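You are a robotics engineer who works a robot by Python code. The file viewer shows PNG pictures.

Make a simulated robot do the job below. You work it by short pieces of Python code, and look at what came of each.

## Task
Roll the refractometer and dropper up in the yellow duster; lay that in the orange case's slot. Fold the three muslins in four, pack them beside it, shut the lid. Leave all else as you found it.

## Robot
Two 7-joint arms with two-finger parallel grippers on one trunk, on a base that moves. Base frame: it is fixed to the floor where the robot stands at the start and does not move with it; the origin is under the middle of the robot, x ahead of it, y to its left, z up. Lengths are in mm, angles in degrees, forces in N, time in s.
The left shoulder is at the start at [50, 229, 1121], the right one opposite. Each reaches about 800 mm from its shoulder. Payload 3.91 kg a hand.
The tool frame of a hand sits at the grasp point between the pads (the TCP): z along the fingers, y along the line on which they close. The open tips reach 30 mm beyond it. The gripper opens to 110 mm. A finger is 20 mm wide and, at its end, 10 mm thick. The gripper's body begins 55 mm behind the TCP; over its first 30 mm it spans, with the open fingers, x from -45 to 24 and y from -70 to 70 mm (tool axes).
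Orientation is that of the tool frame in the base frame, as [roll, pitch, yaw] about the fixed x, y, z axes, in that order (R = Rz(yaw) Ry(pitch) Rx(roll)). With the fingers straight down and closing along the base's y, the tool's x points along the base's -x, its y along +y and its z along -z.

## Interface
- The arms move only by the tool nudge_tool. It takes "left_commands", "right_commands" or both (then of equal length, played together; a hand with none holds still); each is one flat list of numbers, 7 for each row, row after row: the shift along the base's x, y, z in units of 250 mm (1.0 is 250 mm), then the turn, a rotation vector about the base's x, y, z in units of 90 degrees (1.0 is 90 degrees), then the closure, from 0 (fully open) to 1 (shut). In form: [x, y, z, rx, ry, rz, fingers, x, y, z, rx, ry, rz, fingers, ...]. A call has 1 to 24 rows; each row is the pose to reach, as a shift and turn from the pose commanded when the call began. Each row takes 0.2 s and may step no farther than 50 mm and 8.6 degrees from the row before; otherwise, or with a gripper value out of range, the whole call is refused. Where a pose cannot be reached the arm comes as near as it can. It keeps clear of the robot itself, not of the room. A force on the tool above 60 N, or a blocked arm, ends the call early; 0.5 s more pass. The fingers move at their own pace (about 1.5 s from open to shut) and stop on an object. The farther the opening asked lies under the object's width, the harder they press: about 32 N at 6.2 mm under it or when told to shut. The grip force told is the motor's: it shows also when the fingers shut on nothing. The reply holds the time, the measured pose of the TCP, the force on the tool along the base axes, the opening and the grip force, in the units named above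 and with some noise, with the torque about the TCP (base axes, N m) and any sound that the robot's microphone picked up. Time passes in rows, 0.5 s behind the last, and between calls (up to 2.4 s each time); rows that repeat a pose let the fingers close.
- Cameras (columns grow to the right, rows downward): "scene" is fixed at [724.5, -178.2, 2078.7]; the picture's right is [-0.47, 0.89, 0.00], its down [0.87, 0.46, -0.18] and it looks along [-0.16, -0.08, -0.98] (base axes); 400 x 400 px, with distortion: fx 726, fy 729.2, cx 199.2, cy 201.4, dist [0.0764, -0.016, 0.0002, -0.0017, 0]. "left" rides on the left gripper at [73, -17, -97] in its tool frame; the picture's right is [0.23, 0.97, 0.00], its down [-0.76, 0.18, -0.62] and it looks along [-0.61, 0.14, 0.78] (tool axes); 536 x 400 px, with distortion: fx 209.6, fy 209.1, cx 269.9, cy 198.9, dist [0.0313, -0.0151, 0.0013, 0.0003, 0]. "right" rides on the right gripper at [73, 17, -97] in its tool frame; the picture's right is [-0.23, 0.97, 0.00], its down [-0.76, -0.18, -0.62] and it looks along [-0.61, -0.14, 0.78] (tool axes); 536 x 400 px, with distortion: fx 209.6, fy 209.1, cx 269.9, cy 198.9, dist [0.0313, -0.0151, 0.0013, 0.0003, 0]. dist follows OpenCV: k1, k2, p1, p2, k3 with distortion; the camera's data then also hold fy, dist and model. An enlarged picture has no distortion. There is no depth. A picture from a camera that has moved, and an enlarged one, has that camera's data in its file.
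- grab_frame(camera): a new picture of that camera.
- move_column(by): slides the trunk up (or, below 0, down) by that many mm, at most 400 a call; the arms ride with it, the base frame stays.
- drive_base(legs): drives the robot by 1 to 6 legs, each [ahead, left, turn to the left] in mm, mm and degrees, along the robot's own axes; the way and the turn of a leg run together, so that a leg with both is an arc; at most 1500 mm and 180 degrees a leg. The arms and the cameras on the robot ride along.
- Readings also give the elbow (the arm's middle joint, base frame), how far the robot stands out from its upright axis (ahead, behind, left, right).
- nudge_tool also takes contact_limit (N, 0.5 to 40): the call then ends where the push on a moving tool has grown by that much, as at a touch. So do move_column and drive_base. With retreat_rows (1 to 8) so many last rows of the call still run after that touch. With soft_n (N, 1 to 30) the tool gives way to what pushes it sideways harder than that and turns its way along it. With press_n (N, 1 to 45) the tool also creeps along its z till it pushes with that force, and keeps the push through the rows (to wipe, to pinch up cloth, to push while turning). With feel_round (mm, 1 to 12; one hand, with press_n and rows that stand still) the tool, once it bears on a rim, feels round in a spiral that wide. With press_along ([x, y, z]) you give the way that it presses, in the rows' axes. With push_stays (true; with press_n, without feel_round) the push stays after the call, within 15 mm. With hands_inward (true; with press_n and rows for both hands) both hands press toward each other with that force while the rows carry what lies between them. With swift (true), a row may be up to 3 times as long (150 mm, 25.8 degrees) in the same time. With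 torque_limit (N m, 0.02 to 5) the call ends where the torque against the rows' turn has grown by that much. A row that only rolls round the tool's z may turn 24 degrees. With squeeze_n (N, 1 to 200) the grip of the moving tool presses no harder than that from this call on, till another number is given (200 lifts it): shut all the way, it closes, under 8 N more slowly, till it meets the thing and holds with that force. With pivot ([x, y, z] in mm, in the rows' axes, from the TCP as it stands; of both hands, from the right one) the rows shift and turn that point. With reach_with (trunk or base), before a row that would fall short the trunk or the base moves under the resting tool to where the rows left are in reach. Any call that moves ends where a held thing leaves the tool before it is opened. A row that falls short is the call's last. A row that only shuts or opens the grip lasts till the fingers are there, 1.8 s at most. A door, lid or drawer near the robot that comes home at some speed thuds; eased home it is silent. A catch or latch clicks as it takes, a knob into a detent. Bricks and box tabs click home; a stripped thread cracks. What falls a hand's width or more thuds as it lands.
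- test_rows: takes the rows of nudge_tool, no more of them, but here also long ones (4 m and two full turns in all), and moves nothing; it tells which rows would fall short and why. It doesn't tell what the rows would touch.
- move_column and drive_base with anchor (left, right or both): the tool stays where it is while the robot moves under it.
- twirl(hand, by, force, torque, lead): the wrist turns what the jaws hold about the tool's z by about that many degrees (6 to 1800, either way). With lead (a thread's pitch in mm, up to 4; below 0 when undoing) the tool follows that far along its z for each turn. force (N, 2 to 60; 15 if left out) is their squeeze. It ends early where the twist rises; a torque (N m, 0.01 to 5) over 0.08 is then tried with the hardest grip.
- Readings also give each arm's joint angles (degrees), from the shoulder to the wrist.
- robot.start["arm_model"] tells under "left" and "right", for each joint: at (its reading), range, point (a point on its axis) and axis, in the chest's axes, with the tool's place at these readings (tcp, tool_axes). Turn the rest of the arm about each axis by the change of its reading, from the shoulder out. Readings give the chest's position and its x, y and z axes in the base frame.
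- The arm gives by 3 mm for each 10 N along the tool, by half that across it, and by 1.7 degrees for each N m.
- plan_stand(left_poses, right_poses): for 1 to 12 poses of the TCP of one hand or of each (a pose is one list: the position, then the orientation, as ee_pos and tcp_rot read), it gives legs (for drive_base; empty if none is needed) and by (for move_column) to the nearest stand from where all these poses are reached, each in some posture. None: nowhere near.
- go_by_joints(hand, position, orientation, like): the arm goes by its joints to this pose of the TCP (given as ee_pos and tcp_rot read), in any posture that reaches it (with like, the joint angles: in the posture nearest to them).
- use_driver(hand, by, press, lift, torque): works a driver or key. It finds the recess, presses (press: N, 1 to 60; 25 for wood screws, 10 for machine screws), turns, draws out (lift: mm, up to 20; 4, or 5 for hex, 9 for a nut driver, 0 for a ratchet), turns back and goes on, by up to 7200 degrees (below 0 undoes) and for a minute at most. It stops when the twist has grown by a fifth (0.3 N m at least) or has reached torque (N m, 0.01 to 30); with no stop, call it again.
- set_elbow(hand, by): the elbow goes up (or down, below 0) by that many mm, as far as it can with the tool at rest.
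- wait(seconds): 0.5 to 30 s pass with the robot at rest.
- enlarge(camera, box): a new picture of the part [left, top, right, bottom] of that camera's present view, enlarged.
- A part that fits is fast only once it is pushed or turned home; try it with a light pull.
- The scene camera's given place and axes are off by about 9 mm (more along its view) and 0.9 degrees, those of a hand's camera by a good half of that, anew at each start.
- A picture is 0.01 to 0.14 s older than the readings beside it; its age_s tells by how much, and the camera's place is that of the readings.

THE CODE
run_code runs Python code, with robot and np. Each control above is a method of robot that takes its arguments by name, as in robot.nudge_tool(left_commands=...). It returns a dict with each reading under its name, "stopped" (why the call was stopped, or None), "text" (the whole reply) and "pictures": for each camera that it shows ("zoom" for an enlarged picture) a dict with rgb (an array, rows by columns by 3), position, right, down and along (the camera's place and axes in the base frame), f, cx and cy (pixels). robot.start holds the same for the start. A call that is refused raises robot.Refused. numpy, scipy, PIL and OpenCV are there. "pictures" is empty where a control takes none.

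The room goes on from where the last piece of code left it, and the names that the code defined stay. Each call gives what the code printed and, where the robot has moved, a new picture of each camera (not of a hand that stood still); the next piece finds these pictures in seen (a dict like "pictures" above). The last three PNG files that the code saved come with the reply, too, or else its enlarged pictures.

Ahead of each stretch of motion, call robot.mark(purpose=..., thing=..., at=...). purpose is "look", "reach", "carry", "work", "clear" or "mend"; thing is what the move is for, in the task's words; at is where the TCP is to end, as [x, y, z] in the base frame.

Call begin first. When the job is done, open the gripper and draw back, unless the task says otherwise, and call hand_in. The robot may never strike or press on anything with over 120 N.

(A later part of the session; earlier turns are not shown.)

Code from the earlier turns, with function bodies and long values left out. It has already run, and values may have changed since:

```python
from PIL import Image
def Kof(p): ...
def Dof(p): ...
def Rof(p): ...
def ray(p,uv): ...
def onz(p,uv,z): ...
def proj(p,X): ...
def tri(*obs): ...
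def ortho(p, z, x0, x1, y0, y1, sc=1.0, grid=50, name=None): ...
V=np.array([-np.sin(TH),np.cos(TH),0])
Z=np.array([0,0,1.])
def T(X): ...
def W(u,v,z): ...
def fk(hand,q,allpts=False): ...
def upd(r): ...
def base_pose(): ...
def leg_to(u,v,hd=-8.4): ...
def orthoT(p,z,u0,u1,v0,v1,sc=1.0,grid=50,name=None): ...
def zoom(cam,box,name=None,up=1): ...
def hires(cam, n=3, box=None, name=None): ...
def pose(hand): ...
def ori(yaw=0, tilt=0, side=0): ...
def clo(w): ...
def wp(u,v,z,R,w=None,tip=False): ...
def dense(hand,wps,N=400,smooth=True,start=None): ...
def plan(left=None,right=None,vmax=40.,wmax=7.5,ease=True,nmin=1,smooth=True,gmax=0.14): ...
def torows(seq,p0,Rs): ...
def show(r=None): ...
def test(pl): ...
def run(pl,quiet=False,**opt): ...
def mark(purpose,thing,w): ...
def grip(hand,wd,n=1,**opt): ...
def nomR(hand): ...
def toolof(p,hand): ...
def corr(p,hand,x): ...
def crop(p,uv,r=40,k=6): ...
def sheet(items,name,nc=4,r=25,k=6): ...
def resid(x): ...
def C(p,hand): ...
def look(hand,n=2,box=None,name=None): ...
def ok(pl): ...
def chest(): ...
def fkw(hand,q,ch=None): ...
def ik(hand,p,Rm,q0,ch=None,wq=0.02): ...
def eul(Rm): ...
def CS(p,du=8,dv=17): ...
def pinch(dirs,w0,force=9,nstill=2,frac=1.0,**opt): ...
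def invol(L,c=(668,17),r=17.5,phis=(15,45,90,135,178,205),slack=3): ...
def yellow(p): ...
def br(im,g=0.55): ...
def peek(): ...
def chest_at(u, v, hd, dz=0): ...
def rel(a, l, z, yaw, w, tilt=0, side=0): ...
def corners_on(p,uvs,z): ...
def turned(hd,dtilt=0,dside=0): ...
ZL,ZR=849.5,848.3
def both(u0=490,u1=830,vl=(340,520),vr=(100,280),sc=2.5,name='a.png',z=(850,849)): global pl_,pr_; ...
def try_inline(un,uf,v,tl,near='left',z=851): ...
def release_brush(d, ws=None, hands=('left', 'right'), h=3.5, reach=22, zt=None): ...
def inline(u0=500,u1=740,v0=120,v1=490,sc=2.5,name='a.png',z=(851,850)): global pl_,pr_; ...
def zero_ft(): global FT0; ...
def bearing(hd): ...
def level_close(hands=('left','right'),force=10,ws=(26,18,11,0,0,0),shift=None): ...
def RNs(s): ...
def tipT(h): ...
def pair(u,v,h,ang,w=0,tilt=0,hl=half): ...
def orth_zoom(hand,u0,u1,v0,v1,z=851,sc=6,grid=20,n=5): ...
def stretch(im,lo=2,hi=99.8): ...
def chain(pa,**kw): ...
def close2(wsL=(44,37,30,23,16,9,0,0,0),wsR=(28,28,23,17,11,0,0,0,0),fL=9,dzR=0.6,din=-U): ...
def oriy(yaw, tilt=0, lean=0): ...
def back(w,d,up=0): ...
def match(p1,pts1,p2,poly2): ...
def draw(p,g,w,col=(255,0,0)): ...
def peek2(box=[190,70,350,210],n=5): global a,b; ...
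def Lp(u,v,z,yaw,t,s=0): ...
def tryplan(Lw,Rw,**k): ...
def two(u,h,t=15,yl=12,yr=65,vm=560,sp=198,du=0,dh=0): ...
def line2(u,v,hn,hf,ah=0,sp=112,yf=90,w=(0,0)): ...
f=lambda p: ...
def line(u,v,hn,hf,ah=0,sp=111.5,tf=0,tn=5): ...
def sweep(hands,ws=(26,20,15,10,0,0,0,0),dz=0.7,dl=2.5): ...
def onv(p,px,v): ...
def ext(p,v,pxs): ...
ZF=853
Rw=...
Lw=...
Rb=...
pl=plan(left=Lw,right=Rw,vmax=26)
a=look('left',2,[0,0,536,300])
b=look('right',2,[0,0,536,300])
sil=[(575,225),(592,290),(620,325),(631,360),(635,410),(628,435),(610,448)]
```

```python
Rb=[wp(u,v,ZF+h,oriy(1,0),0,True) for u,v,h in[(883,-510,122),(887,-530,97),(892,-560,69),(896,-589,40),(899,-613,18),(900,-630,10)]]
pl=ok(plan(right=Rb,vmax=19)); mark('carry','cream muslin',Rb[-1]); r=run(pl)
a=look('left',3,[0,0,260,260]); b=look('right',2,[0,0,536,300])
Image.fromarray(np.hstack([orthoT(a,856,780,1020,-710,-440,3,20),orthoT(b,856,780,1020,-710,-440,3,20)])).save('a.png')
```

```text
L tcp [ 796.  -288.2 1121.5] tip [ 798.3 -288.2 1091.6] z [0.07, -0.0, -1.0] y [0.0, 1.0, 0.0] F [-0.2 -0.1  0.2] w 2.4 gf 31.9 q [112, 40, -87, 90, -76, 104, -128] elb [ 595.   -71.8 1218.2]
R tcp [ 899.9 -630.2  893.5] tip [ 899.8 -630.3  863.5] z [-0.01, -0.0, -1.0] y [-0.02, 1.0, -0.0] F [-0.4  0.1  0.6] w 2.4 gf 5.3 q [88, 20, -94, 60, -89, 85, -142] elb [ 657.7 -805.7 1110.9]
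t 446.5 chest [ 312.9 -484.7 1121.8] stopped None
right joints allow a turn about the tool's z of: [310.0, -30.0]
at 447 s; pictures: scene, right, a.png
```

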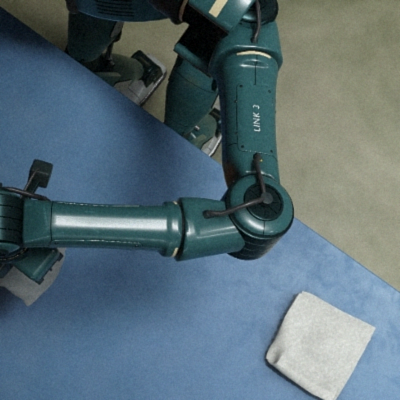

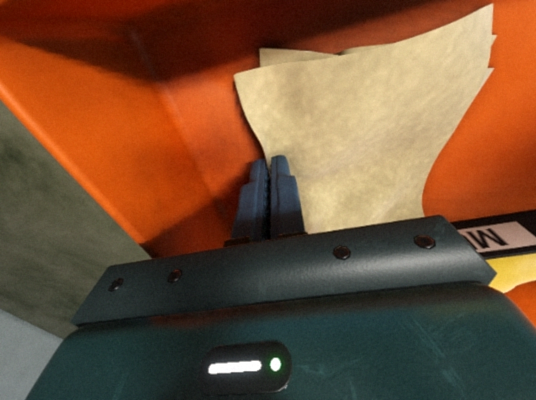

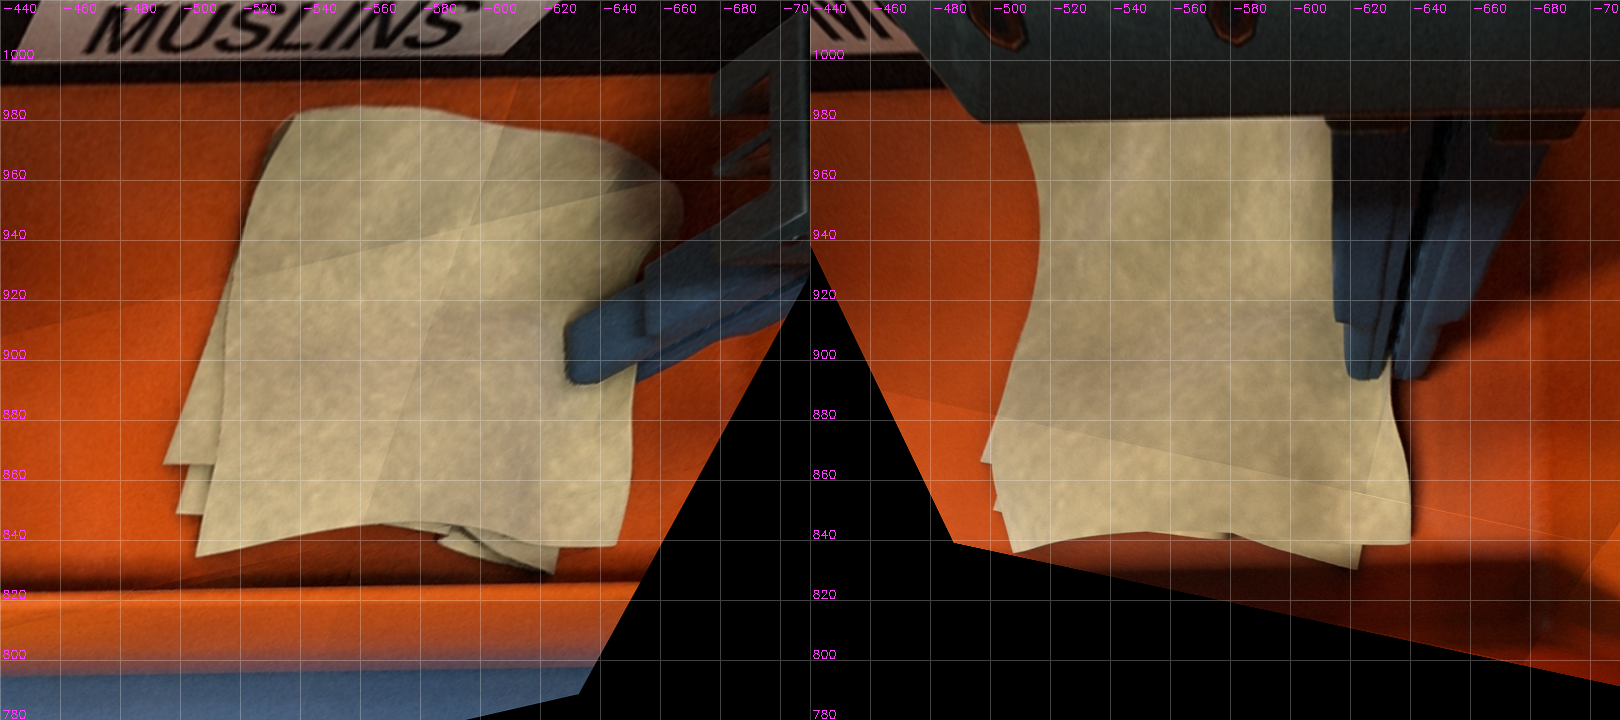

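```python
b=look('right',5,[215,0,536,130]); a=look('left',6,[0,30,150,170])
Image.fromarray(stretch(b['rgb'],0.5,99.9)).save('a.png'); Image.fromarray(stretch(a['rgb'],0.5,99.9)).save('b.png')
```

```text
at 447 s; pictures: a.png, b.png
```

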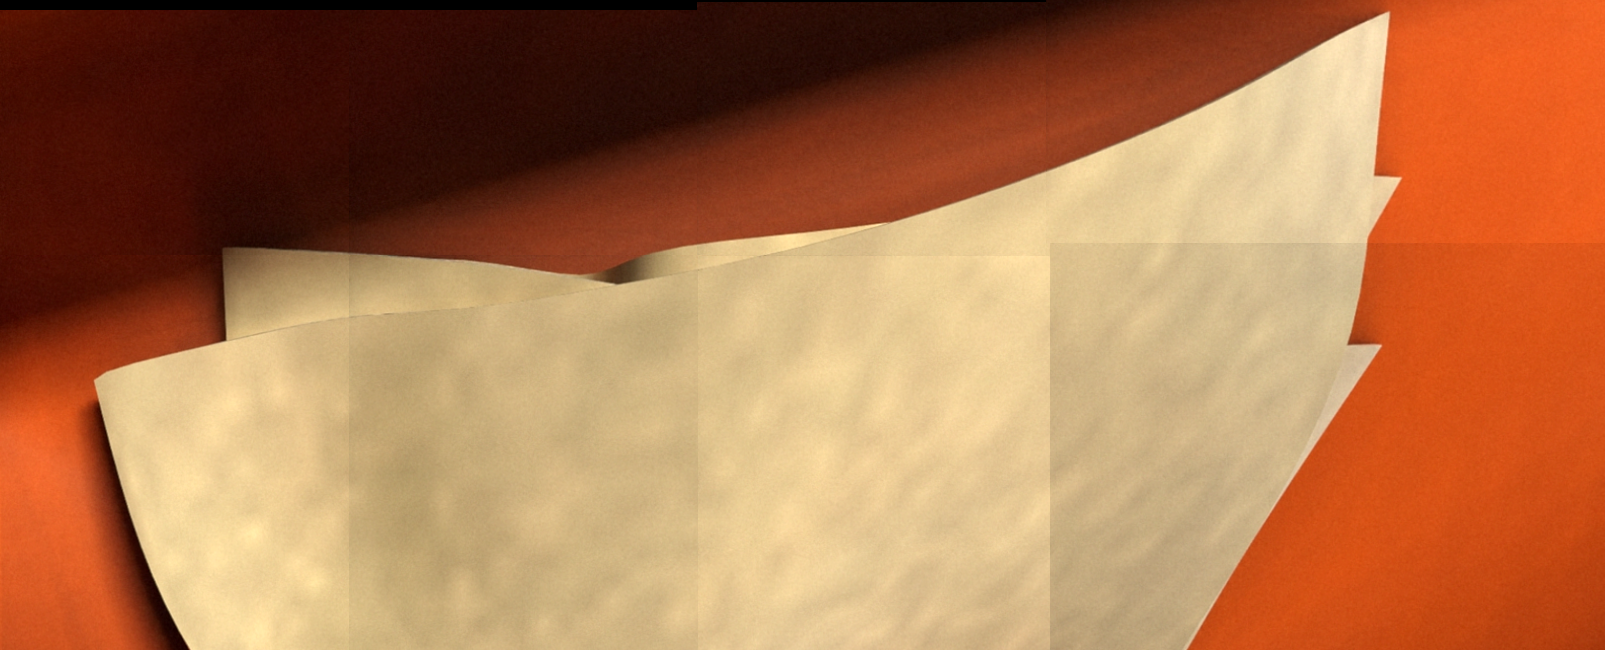

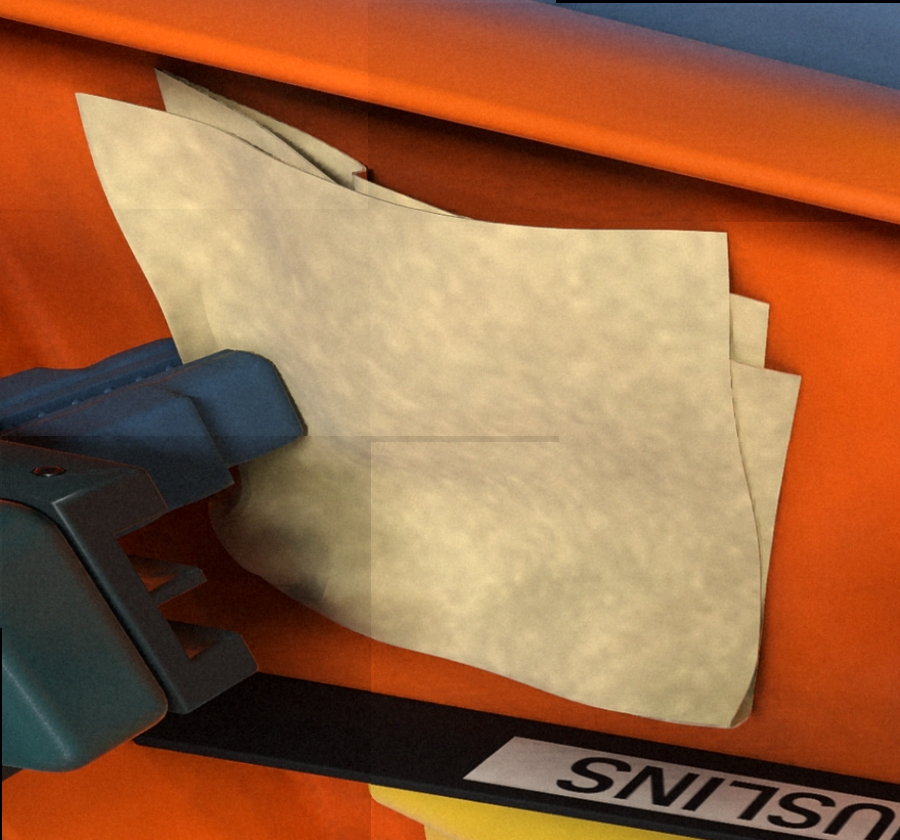

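```python
p,Rm=pose('right')
ra={'right':[(p-V*3-Z*1,Rm,clo(10)),(p-V*7-Z*2,Rm,clo(19)),(p-V*13-Z*1,Rm,clo(19)),(p-V*17+Z*3,Rm,clo(19)),(p-V*17+Z*16,Rm,clo(19))]}
Rw=[wp(898,-645,950,oriy(0,0),22,True),wp(880,-660,1030,oriy(-3,2),25,True),wp(860,-700,1075,oriy(-8,5),28,True),wp(850,-735,1085,oriy(-10,6),30,True)]
Lw=[wp(810,-300,1092,oriy(0,4),0,True),wp(868,-368,1090,oriy(2,1),0,True),wp(879,-383,1045,oriy(4,0),0,True),wp(880,-384,ZF+152,oriy(5,0),0,True)]
Lb=[wp(u,v,ZF+h,oriy(y,t),0,True) for u,v,h,y,t in[(882,-388,118,6,0),(886,-412,97,5,0),(891,-450,74,4,1),(895,-490,46,3,3),(898,-525,23,2,5),(898,-550,14,1,6)]]
pl=chain(ra,left=Lw,right=Rw,vmax=26)
try: ok(chain(pl,left=Lb,vmax=20)); print('ok')
except Exception as e: print(e)
```

```text
ok
at 447 s; pictures: scene
```

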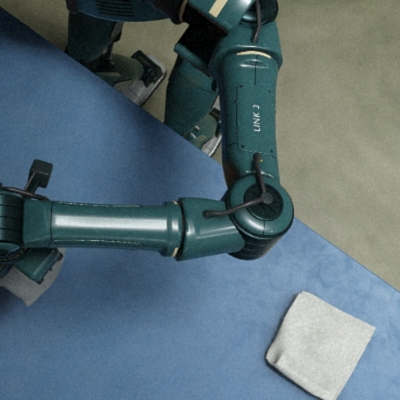

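```python
Lw=[wp(815,-300,1100,oriy(0,4),0,True),wp(872,-372,1104,oriy(2,2),0,True),wp(885,-388,1055,oriy(4,0),0,True),wp(886,-388,ZF+156,oriy(5,0),0,True)]
pl=ok(chain(ra,left=Lw,right=Rw,vmax=26))
mark('clear','cream muslin',Rw[0]); r=run({'right':ra['right']},True)
mark('carry','third muslin',Lb[-1]); r=run({h:v[5:] for h,v in pl.items()})
a=look('left',2,[0,0,536,300]); b=look('right',2,[0,0,536,300])
Image.fromarray(np.vstack([br(a['rgb']),br(b['rgb'])])).save('a.png')
```

```text
L tcp [ 886.2 -387.9 1039. ] tip [ 886. -388. 1009.] z [-0.01, -0.0, -1.0] y [-0.09, 1.0, -0.0] F [-0.5 -0.1  0.2] w 2.4 gf 31.6 q [102, 16, -91, 59, -81, 98, -130] elb [ 661.1 -193.4 1185. ]
R tcp [ 846.5 -734.9 1115.1] tip [ 849.6 -735.4 1085.3] z [0.1, -0.02, -0.99] y [0.17, 0.99, 0.0] F [-0.   0.1  0. ] w 29.1 gf 0.0 q [110, 40, -88, 78, -82, 104, -132] elb [ 595.7 -898.7 1209.9]
t 451.1 chest [ 312.8 -484.6 1121.8] stopped None
left joints allow a turn about the tool's z of: [40.0, -310.0]
right joints allow a turn about the tool's z of: [310.0, -40.0]
at 452 s; pictures: scene, right, left, a.png
```

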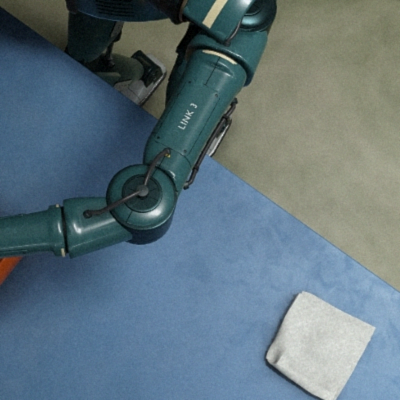

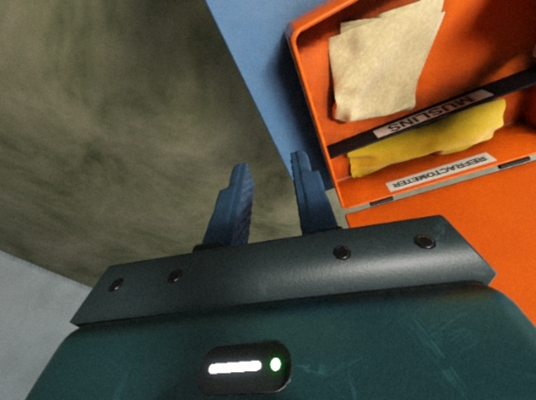

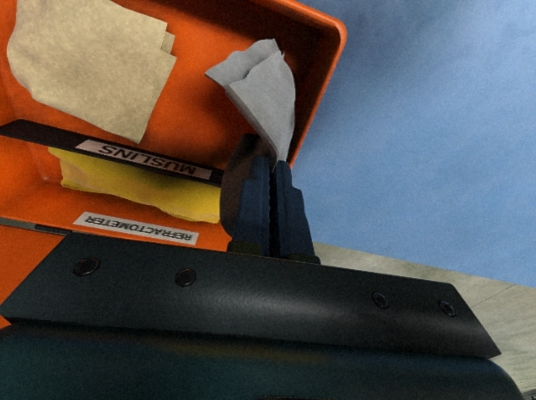

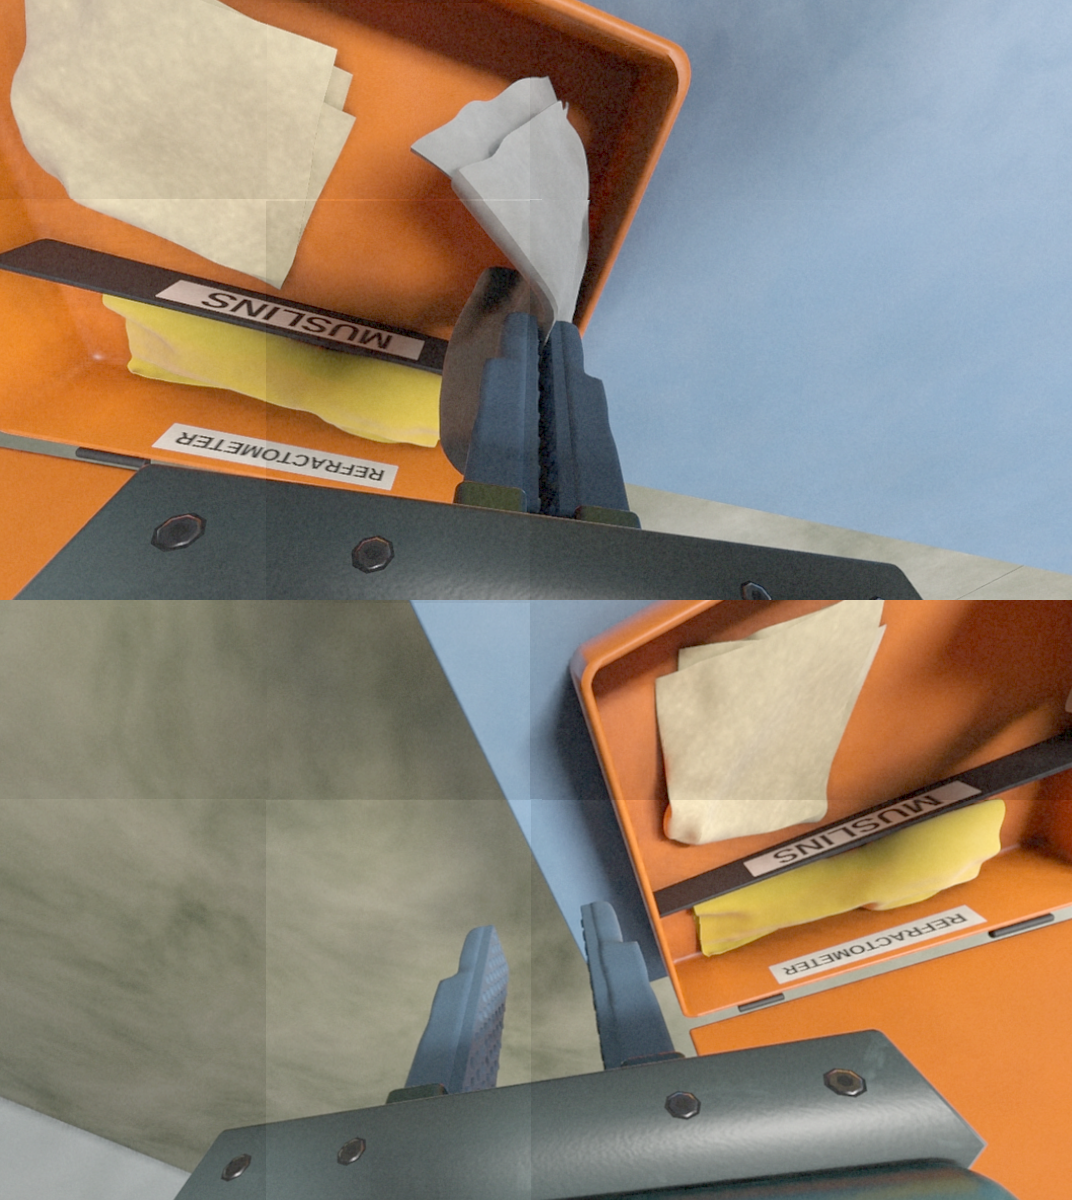

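```python
tip=pose('left')[0]+30*pose('left')[1][:,2]
for nm,px in(('far-bottom',(486,268)),('near-bottom',(550,77)),('L1 corner',(567,102)),('inner top',(412,148))):
    o,d=ray(a,px); d=d/np.linalg.norm(d)
    print(nm,[(np.round(T(o+d*s)).astype(int).tolist(),round(np.linalg.norm(o+d*s-tip))) for s in((240,260,280) if nm!='inner top' else (140,160,180))])
```

```text
far-bottom [([907, -410, 909], 105), ([915, -410, 890], 124), ([922, -410, 872], 144)]
near-bottom [([819, -403, 890], 137), ([819, -403, 870], 155), ([819, -402, 850], 173)]
L1 corner [([825, -393, 891], 133), ([826, -391, 871], 150), ([826, -390, 851], 169)]
inner top [([844, -437, 996], 66), ([848, -441, 977], 73), ([852, -445, 958], 84)]
at 452 s; pictures: none, as the robot has not moved
```

```python
Lb=[wp(u,v,ZF+h,oriy(y,t),0,True) for u,v,h,y,t in[(887,-391,120,5,0),(890,-413,98,4,0),(893,-450,73,3,1),(896,-488,47,2,3),(898,-521,25,1,5),(898,-546,15,1,6)]]
pl=ok(plan(left=Lb,vmax=19)); mark('carry','third muslin',Lb[-1]); r=run(pl)
a=look('left',2,[0,0,536,300]); b=look('right',3,[280,0,536,230])
Image.fromarray(np.hstack([stretch(orthoT(a,857,780,1020,-690,-350,2.6,20)),stretch(orthoT(b,857,780,1020,-690,-350,2.6,20))])).save('a.png')
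```

```text
L tcp [ 894.8 -545.6  898.6] tip [ 897.9 -545.5  868.8] z [0.1, 0.01, -0.99] y [-0.02, 1.0, 0.0] F [-0.1  0.1  1.3] w 2.4 gf 32.4 q [89, -11, -98, 38, -88, 81, -129] elb [ 665.  -334.3 1115.1]
R tcp [ 846.5 -734.6 1115.1] tip [ 849.5 -735.1 1085.3] z [0.1, -0.02, -0.99] y [0.17, 0.99, 0.0] F [0.1 0.2 0. ] w 29.1 gf 0.0 q [110, 40, -88, 78, -82, 104, -132] elb [ 595.4 -897.6 1210. ]
t 454.4 chest [ 312.6 -484.6 1121.6] stopped None
left joints allow a turn about the tool's z of: [40.0, -300.0]
at 455 s; pictures: scene, left, a.png
```

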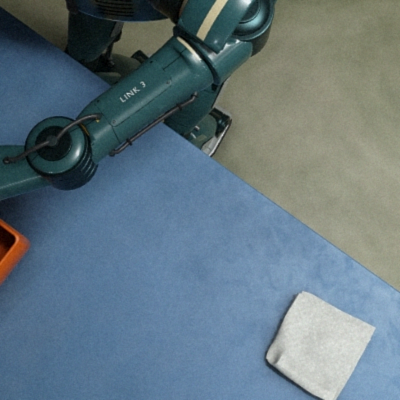

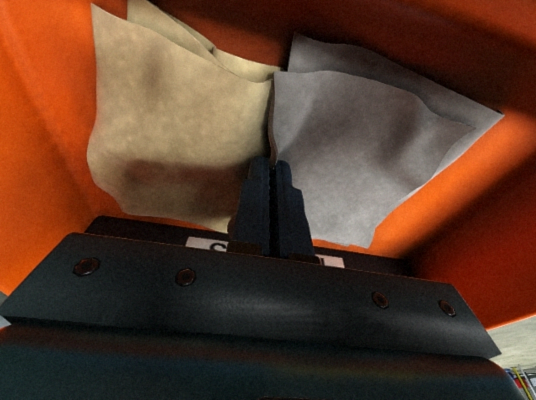

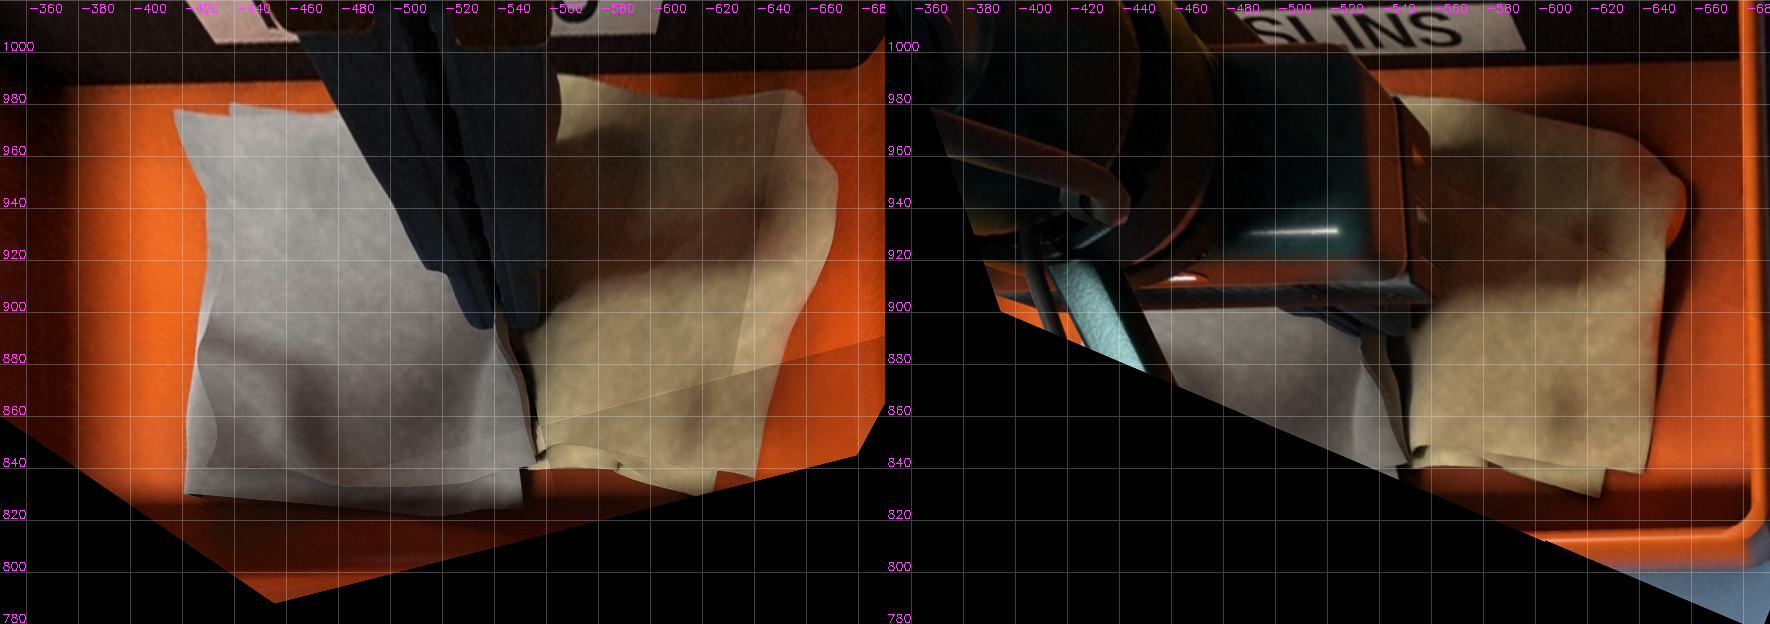

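```python
a=look('left',6,[170,10,340,150]); b=look('right',6,[340,0,450,80])
Image.fromarray(stretch(a['rgb'],0.5,99.9)).save('a.png'); Image.fromarray(stretch(b['rgb'],0.5,99.9)).resize((1320,960),Image.BICUBIC).save('b.png')
```

```text
at 455 s; pictures: a.png, b.png
```

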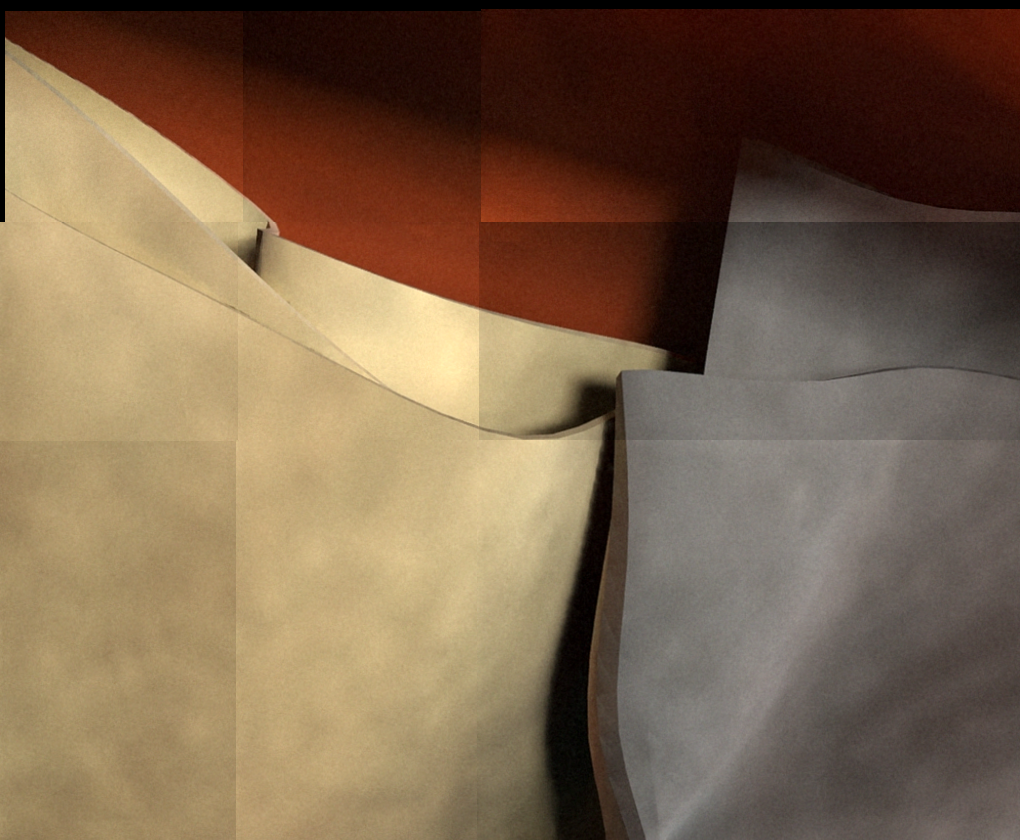

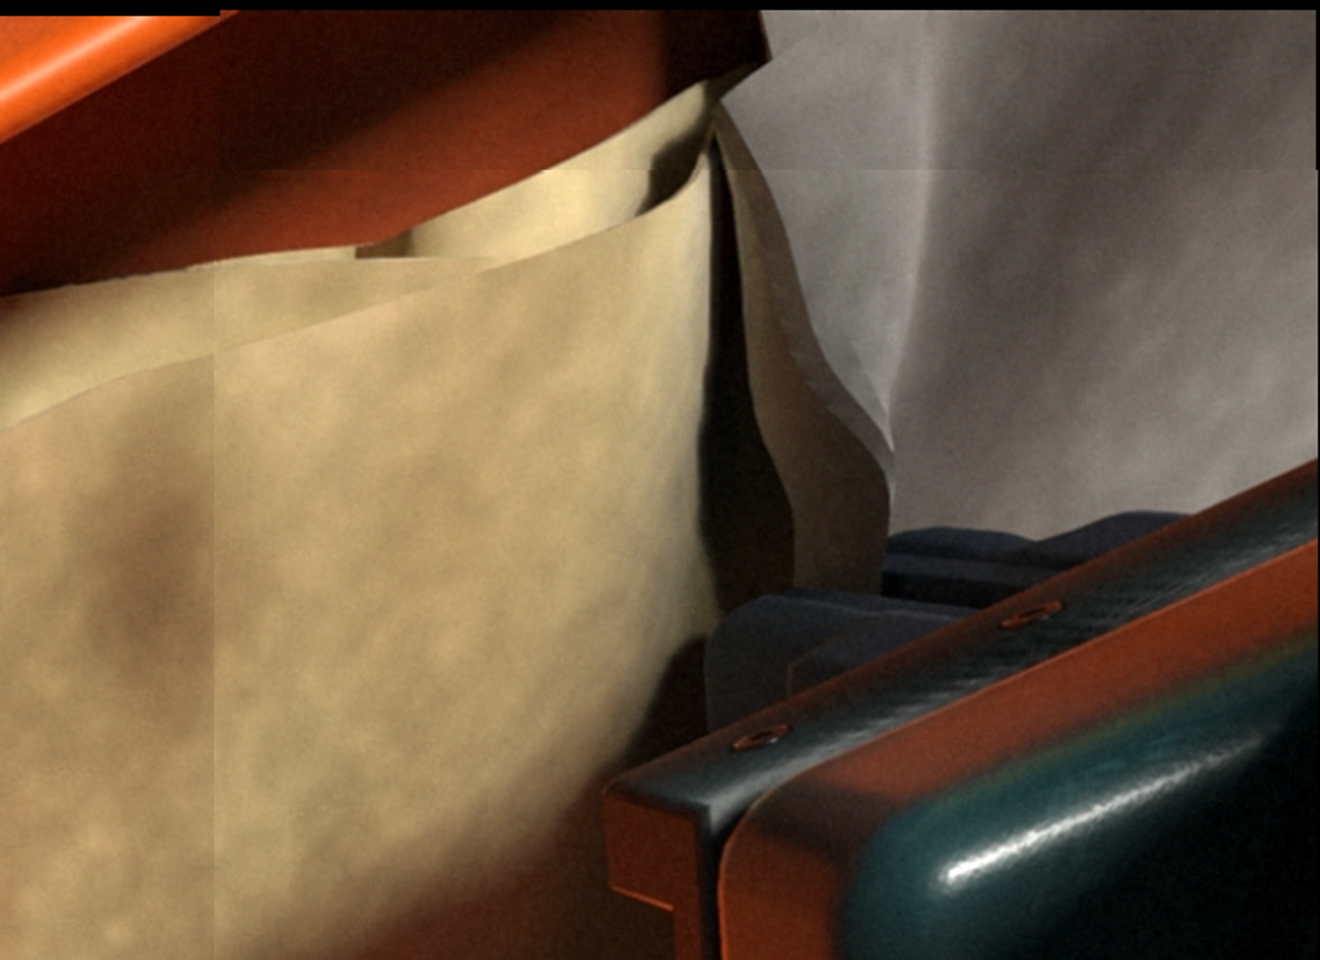

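```python
z=CS(zoom('scene',[245,270,395,400]))
Image.fromarray(orthoT(z,852,520,760,0,240,3,20)).save('a.png')
```

```text
at 455 s; pictures: a.png
```

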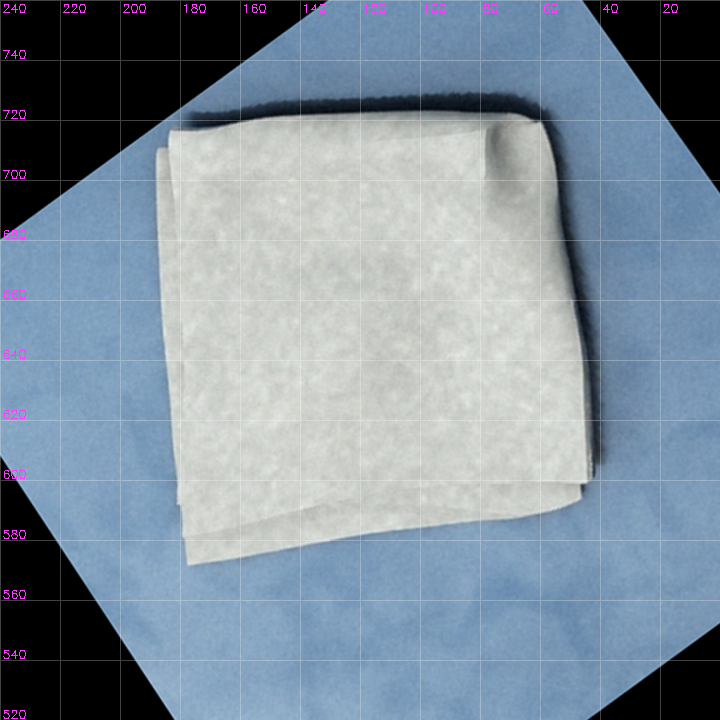

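```python
p,Rm=pose('left')
ra={'left':[(p-V*3+Z*0,Rm,clo(10)),(p-V*7+Z*1,Rm,clo(19)),(p-V*14+Z*3,Rm,clo(19)),(p-V*20+Z*7,Rm,clo(19)),(p-V*21+Z*20,Rm,clo(19))]}
Lw=[wp(893,-555,945,oriy(1,5),22,True),wp(865,-460,985,oriy(2,3),26,True),wp(770,-230,985,oriy(4,0),30,True),wp(668,30,925,oriy(6,0,2),32,True),wp(650,76,ZL+38,oriy(6,0,3),32,True)]
pl=ok(chain(ra,left=Lw,vmax=42))
mark('clear','third muslin',Lw[0]); r=run(ra,True)
mark('reach','white muslin',Lw[-1]); r=run({h:v[5:] for h,v in pl.items()})
a=look('left',2,[0,0,536,300]); b=look('right',4,[280,0,536,230])
Image.fromarray(orthoT(a,853,540,760,0,240,3,20)).save('a.png'); Image.fromarray(stretch(b['rgb'])).save('b.png')
```

```text
L tcp [649.5  75.3 917.8] tip [649.3  76.8 887.8] z [-0.01, 0.05, -1.0] y [-0.11, 0.99, 0.05] F [-0.6 -0.2  0.6] w 30.0 gf 0.1 q [94, 97, -96, 98, -94, 88, -172] elb [ 349.7   54.6 1117.9]
R tcp [ 846.5 -734.8 1115. ] tip [ 849.6 -735.3 1085.2] z [0.1, -0.02, -0.99] y [0.17, 0.99, 0.0] F [ 0.2  0.  -0.1] w 29.1 gf 0.0 q [110, 40, -88, 77, -82, 104, -132] elb [ 595.6 -897.7 1209. ]
t 460.5 chest [ 312.8 -484.7 1121.1] stopped None
left joints allow a turn about the tool's z of: [0.0, -340.0]
at 460 s; pictures: scene, left, a.png, b.png
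```

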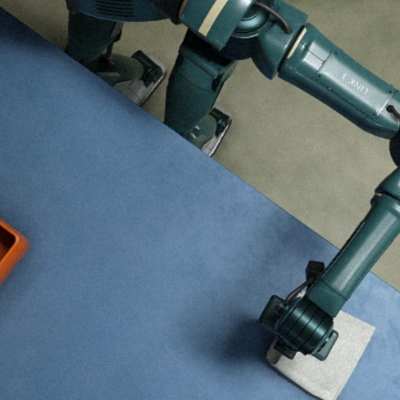

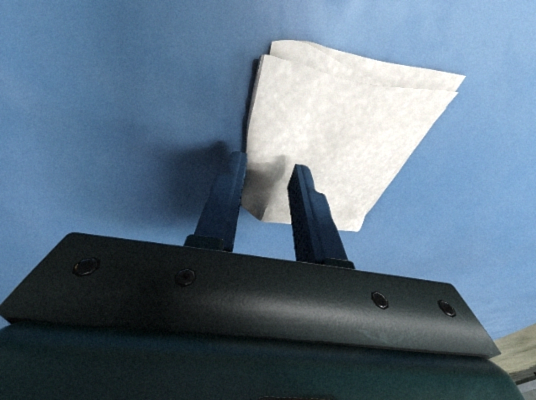

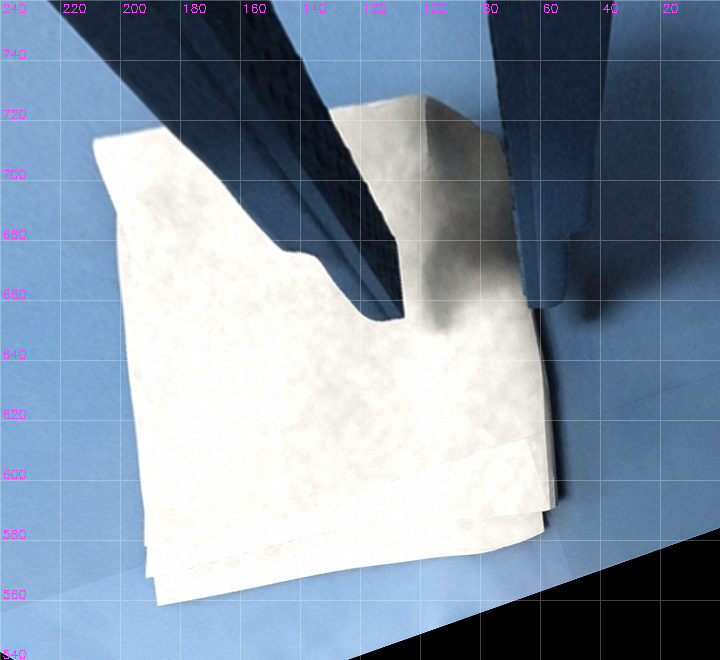

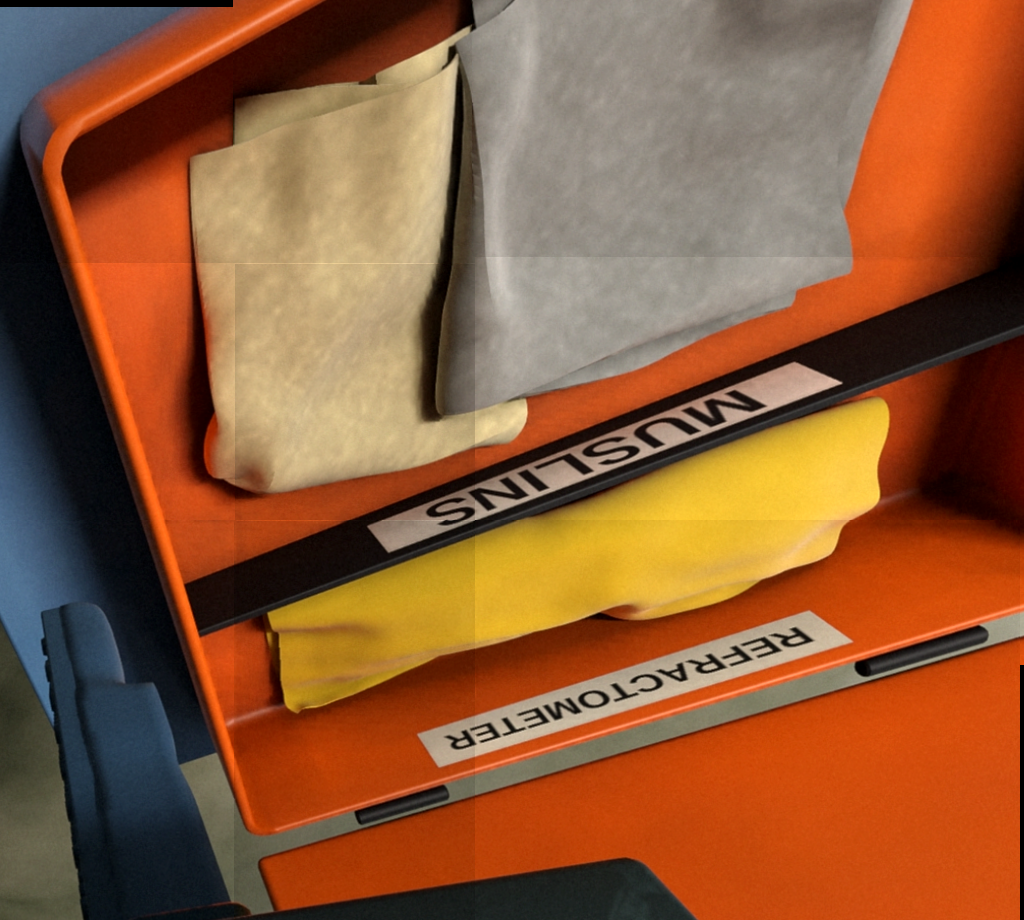

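```python
zero_ft()
RGL=oriy(9,0,4.5); gl=wp(648,71.5,850.3,RGL,32,True)
pl=ok(plan(left=[back(gl,0,14),gl],vmax=12))
mark('reach','white muslin',gl); r=run(pl); print(bearing('left')[:2])
a=look('left',5,[190,70,350,210]); Image.fromarray(br(a['rgb'])).save('a.png')
```

```text
L tcp [648.7  68.7 881. ] tip [648.3  71.  851.1] z [-0.01, 0.08, -1.0] y [-0.15, 0.99, 0.08] F [-0.8 -0.1  3.3] w 30.0 gf 0.4 q [90, 96, -99, 99, -96, 82, -167] elb [ 354.8   54.6 1118.1]
R tcp [ 846.4 -734.8 1115. ] tip [ 849.5 -735.4 1085.2] z [0.1, -0.02, -0.99] y [0.17, 0.99, 0.0] F [ 0.1  0.2 -0.2] w 29.1 gf 0.2 q [110, 40, -88, 77, -82, 104, -132] elb [ 595.6 -897.7 1209. ]
t 461.9 chest [ 312.7 -484.8 1121.2] stopped None
left joints allow a turn about the tool's z of: [0.0, -330.0]
(np.float64(2.6999999999999997), np.float64(-14.337599269532943))
at 462 s; pictures: scene, left, a.png
```

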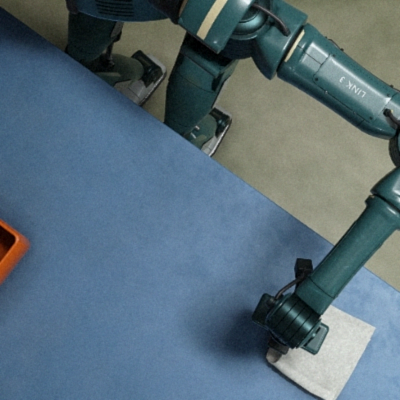

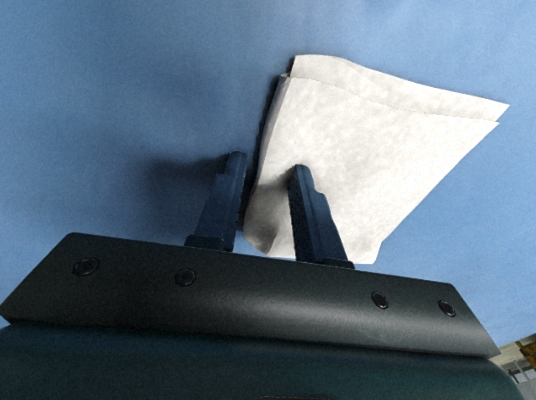

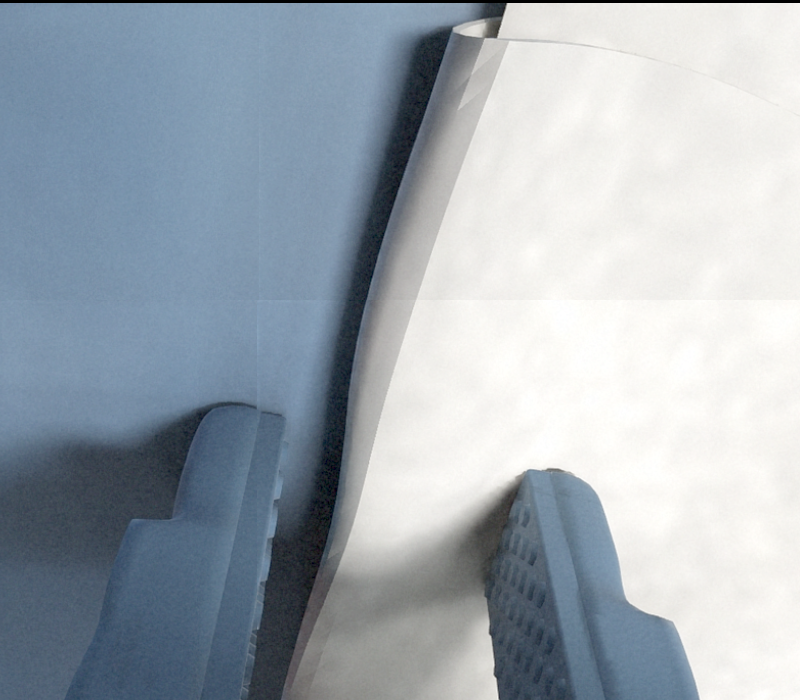

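```python
r=run(sweep(('left',),ws=(25,20,15,10,0,0,0),dz=0.4))
a=look('left',5,[190,70,350,210]); Image.fromarray(br(a['rgb'])).save('a.png')
```

```text
L tcp [647.6  79.1 882. ] tip [647.1  82.9 852.3] z [-0.02, 0.13, -0.99] y [-0.15, 0.98, 0.13] F [ 0.2 -0.9  4.8] w 2.7 gf 8.5 q [90, 96, -99, 99, -99, 82, -166] elb [ 353.9   54.4 1117.9]
R tcp [ 846.5 -735.2 1114.8] tip [ 849.5 -735.7 1085. ] z [0.1, -0.02, -0.99] y [0.17, 0.99, 0.0] F [0.1 0.  0.1] w 29.1 gf 0.1 q [110, 40, -88, 77, -82, 104, -132] elb [ 595.6 -897.7 1209. ]
t 463.4 chest [ 312.7 -485.1 1121.1] stopped None
left_mean force: [0.03, -0.79, 4.73]
right_mean force: [0.08, 0.08, 0.03]
left joints allow a turn about the tool's z of: [0.0, -330.0]
at 463 s; pictures: scene, left, a.png
```

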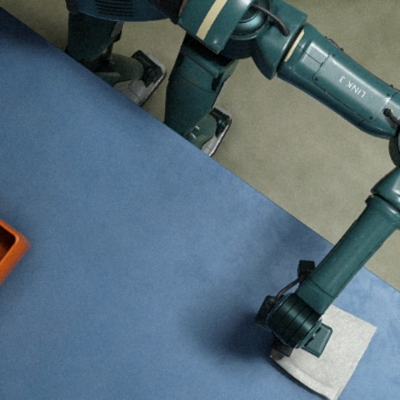

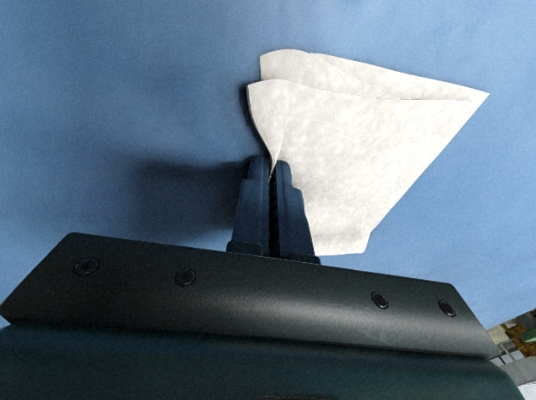

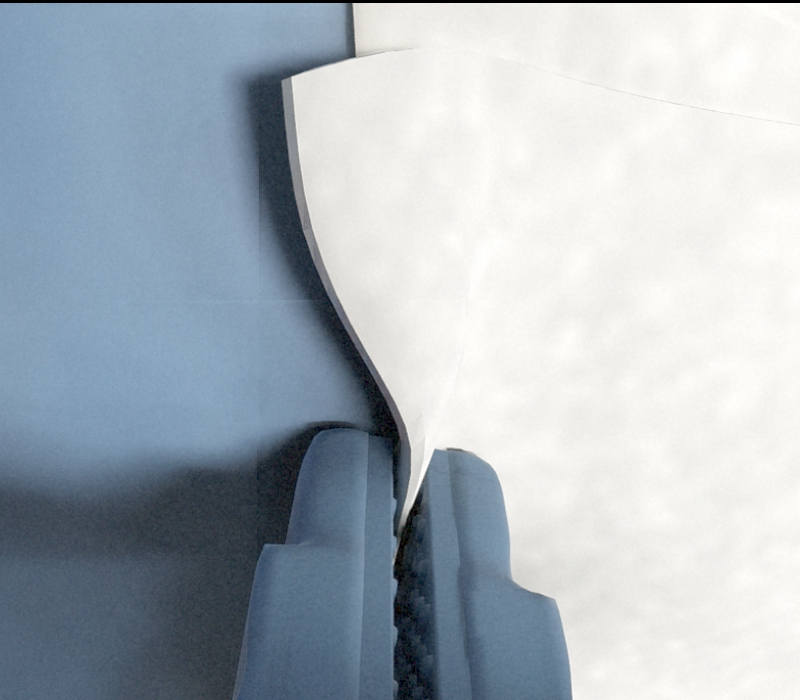

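```python
Lw=[wp(646.5,87,ZL+35,oriy(11,0,6),0,True),wp(645,112,ZL+98,oriy(15,0,3),0,True),wp(655,115,ZL+160,oriy(17,2,0),0,True),wp(720,0,ZL+225,oriy(12,4,0),0,True),wp(835,-250,1104,oriy(5,3),0,True),wp(880,-380,1104,oriy(2,2),0,True)]
pl=ok(plan(left=Lw,vmax=30))
mark('carry','white muslin',Lw[-1]); r=run(pl)
a=look('left',2,[0,0,536,300]); b=look('right',3,[280,0,536,230])
Image.fromarray(br(a['rgb'])).save('a.png'); Image.fromarray(br(b['rgb'])).save('b.png')
```

```text
L tcp [ 879.2 -380.4 1134. ] tip [ 880.3 -380.5 1104. ] z [0.03, -0.0, -1.0] y [-0.03, 1.0, -0.0] F [-0.2 -0.1  0.3] w 2.7 gf 8.7 q [112, 14, -90, 54, -77, 105, -136] elb [ 648.5 -201.3 1235. ]
R tcp [ 846.7 -734.6 1114.9] tip [ 849.7 -735.1 1085.1] z [0.1, -0.02, -0.99] y [0.17, 0.99, 0.0] F [ 0.  -0.1  0.3] w 29.1 gf 0.1 q [111, 40, -89, 77, -82, 104, -132] elb [ 595.5 -897.7 1210. ]
t 469.5 chest [ 312.9 -484.8 1120.6] stopped None
left joints allow a turn about the tool's z of: [30.0, -320.0]
at 470 s; pictures: scene, left, a.png, b.png
```

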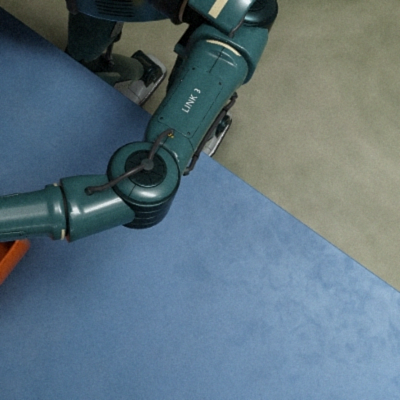

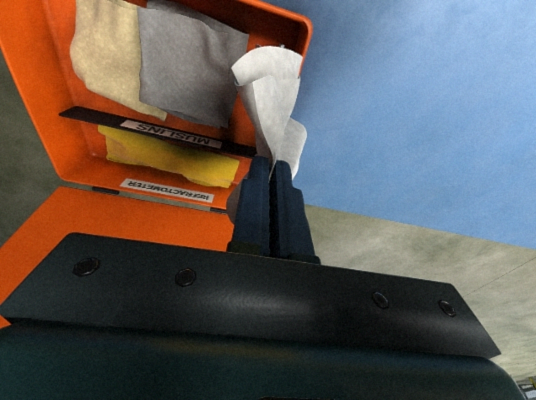

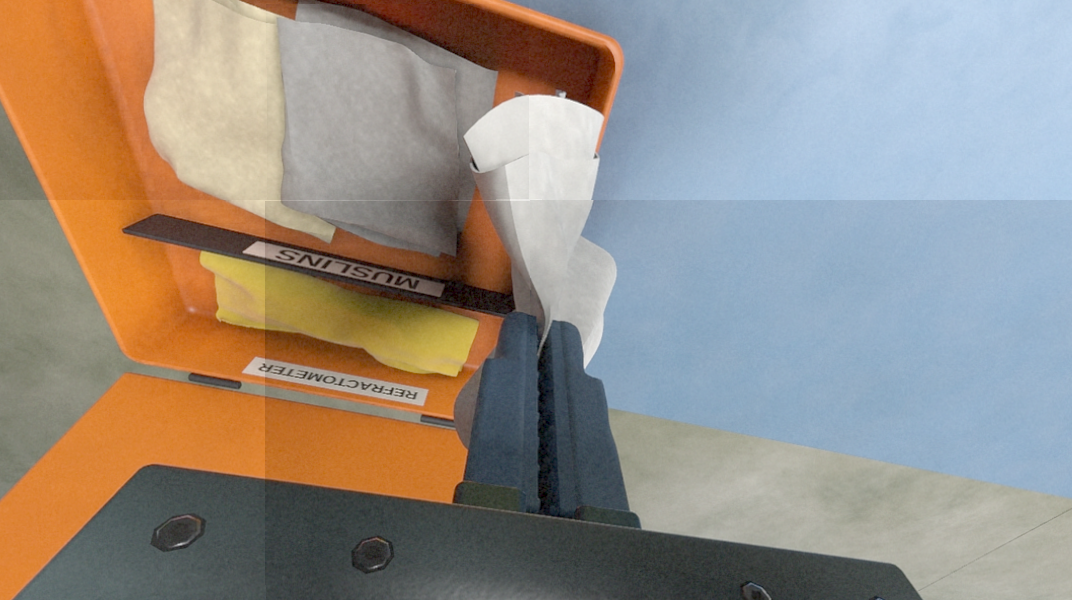

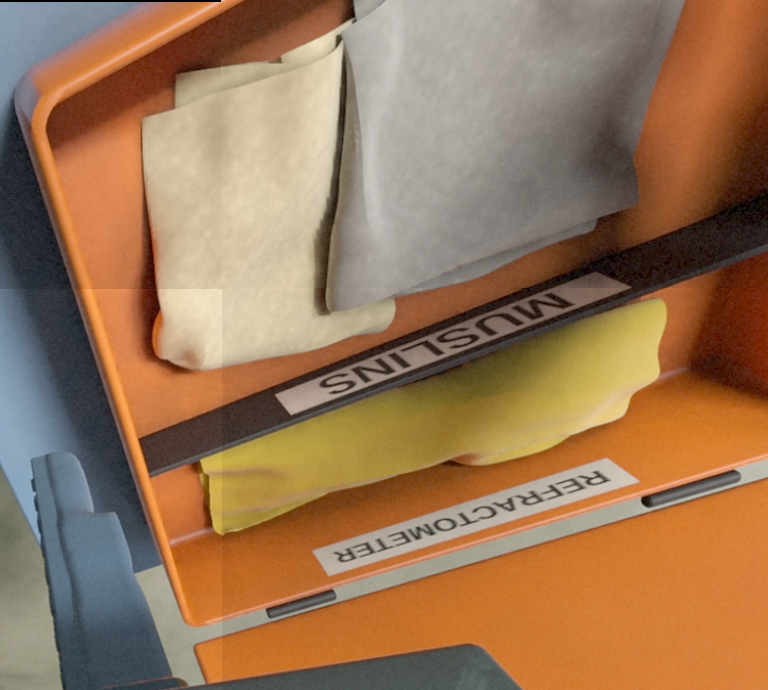

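```python
a=look('left',6,[210,30,325,235]); Image.fromarray(stretch(a['rgb'],1,99.9)).save('a.png')
tip=pose('left')[0]+30*pose('left')[1][:,2]
a2=look('left',2,[0,0,536,300])
for nm,px in(('far-bottom',(612,258)),('c1',(560,92)),('c2',(519,94)),('inner top',(464,135)),('outer top',(471,167)),('bulge',(604,114))):
    o,d=ray(a2,px); d=d/np.linalg.norm(d)
    print(nm,[(np.round(T(o+d*s)).astype(int).tolist(),round(np.linalg.norm(o+d*s-tip))) for s in((240,260,280) if 'top' not in nm and nm!='bulge' else (150,170,190))])
```

```text
far-bottom [([881, -339, 1003], 109), ([887, -334, 985], 128), ([894, -329, 967], 147)]
c1 [([820, -385, 983], 135), ([822, -384, 963], 152), ([823, -383, 944], 170)]
c2 [([826, -404, 984], 134), ([828, -404, 964], 151), ([830, -405, 944], 170)]
inner top [([831, -415, 1076], 66), ([835, -417, 1057], 75), ([839, -420, 1037], 88)]
outer top [([839, -411, 1077], 58), ([844, -413, 1058], 67), ([848, -415, 1039], 80)]
bulge [([815, -376, 1075], 71), ([817, -373, 1055], 80), ([819, -370, 1035], 93)]
at 470 s; pictures: a.png
```

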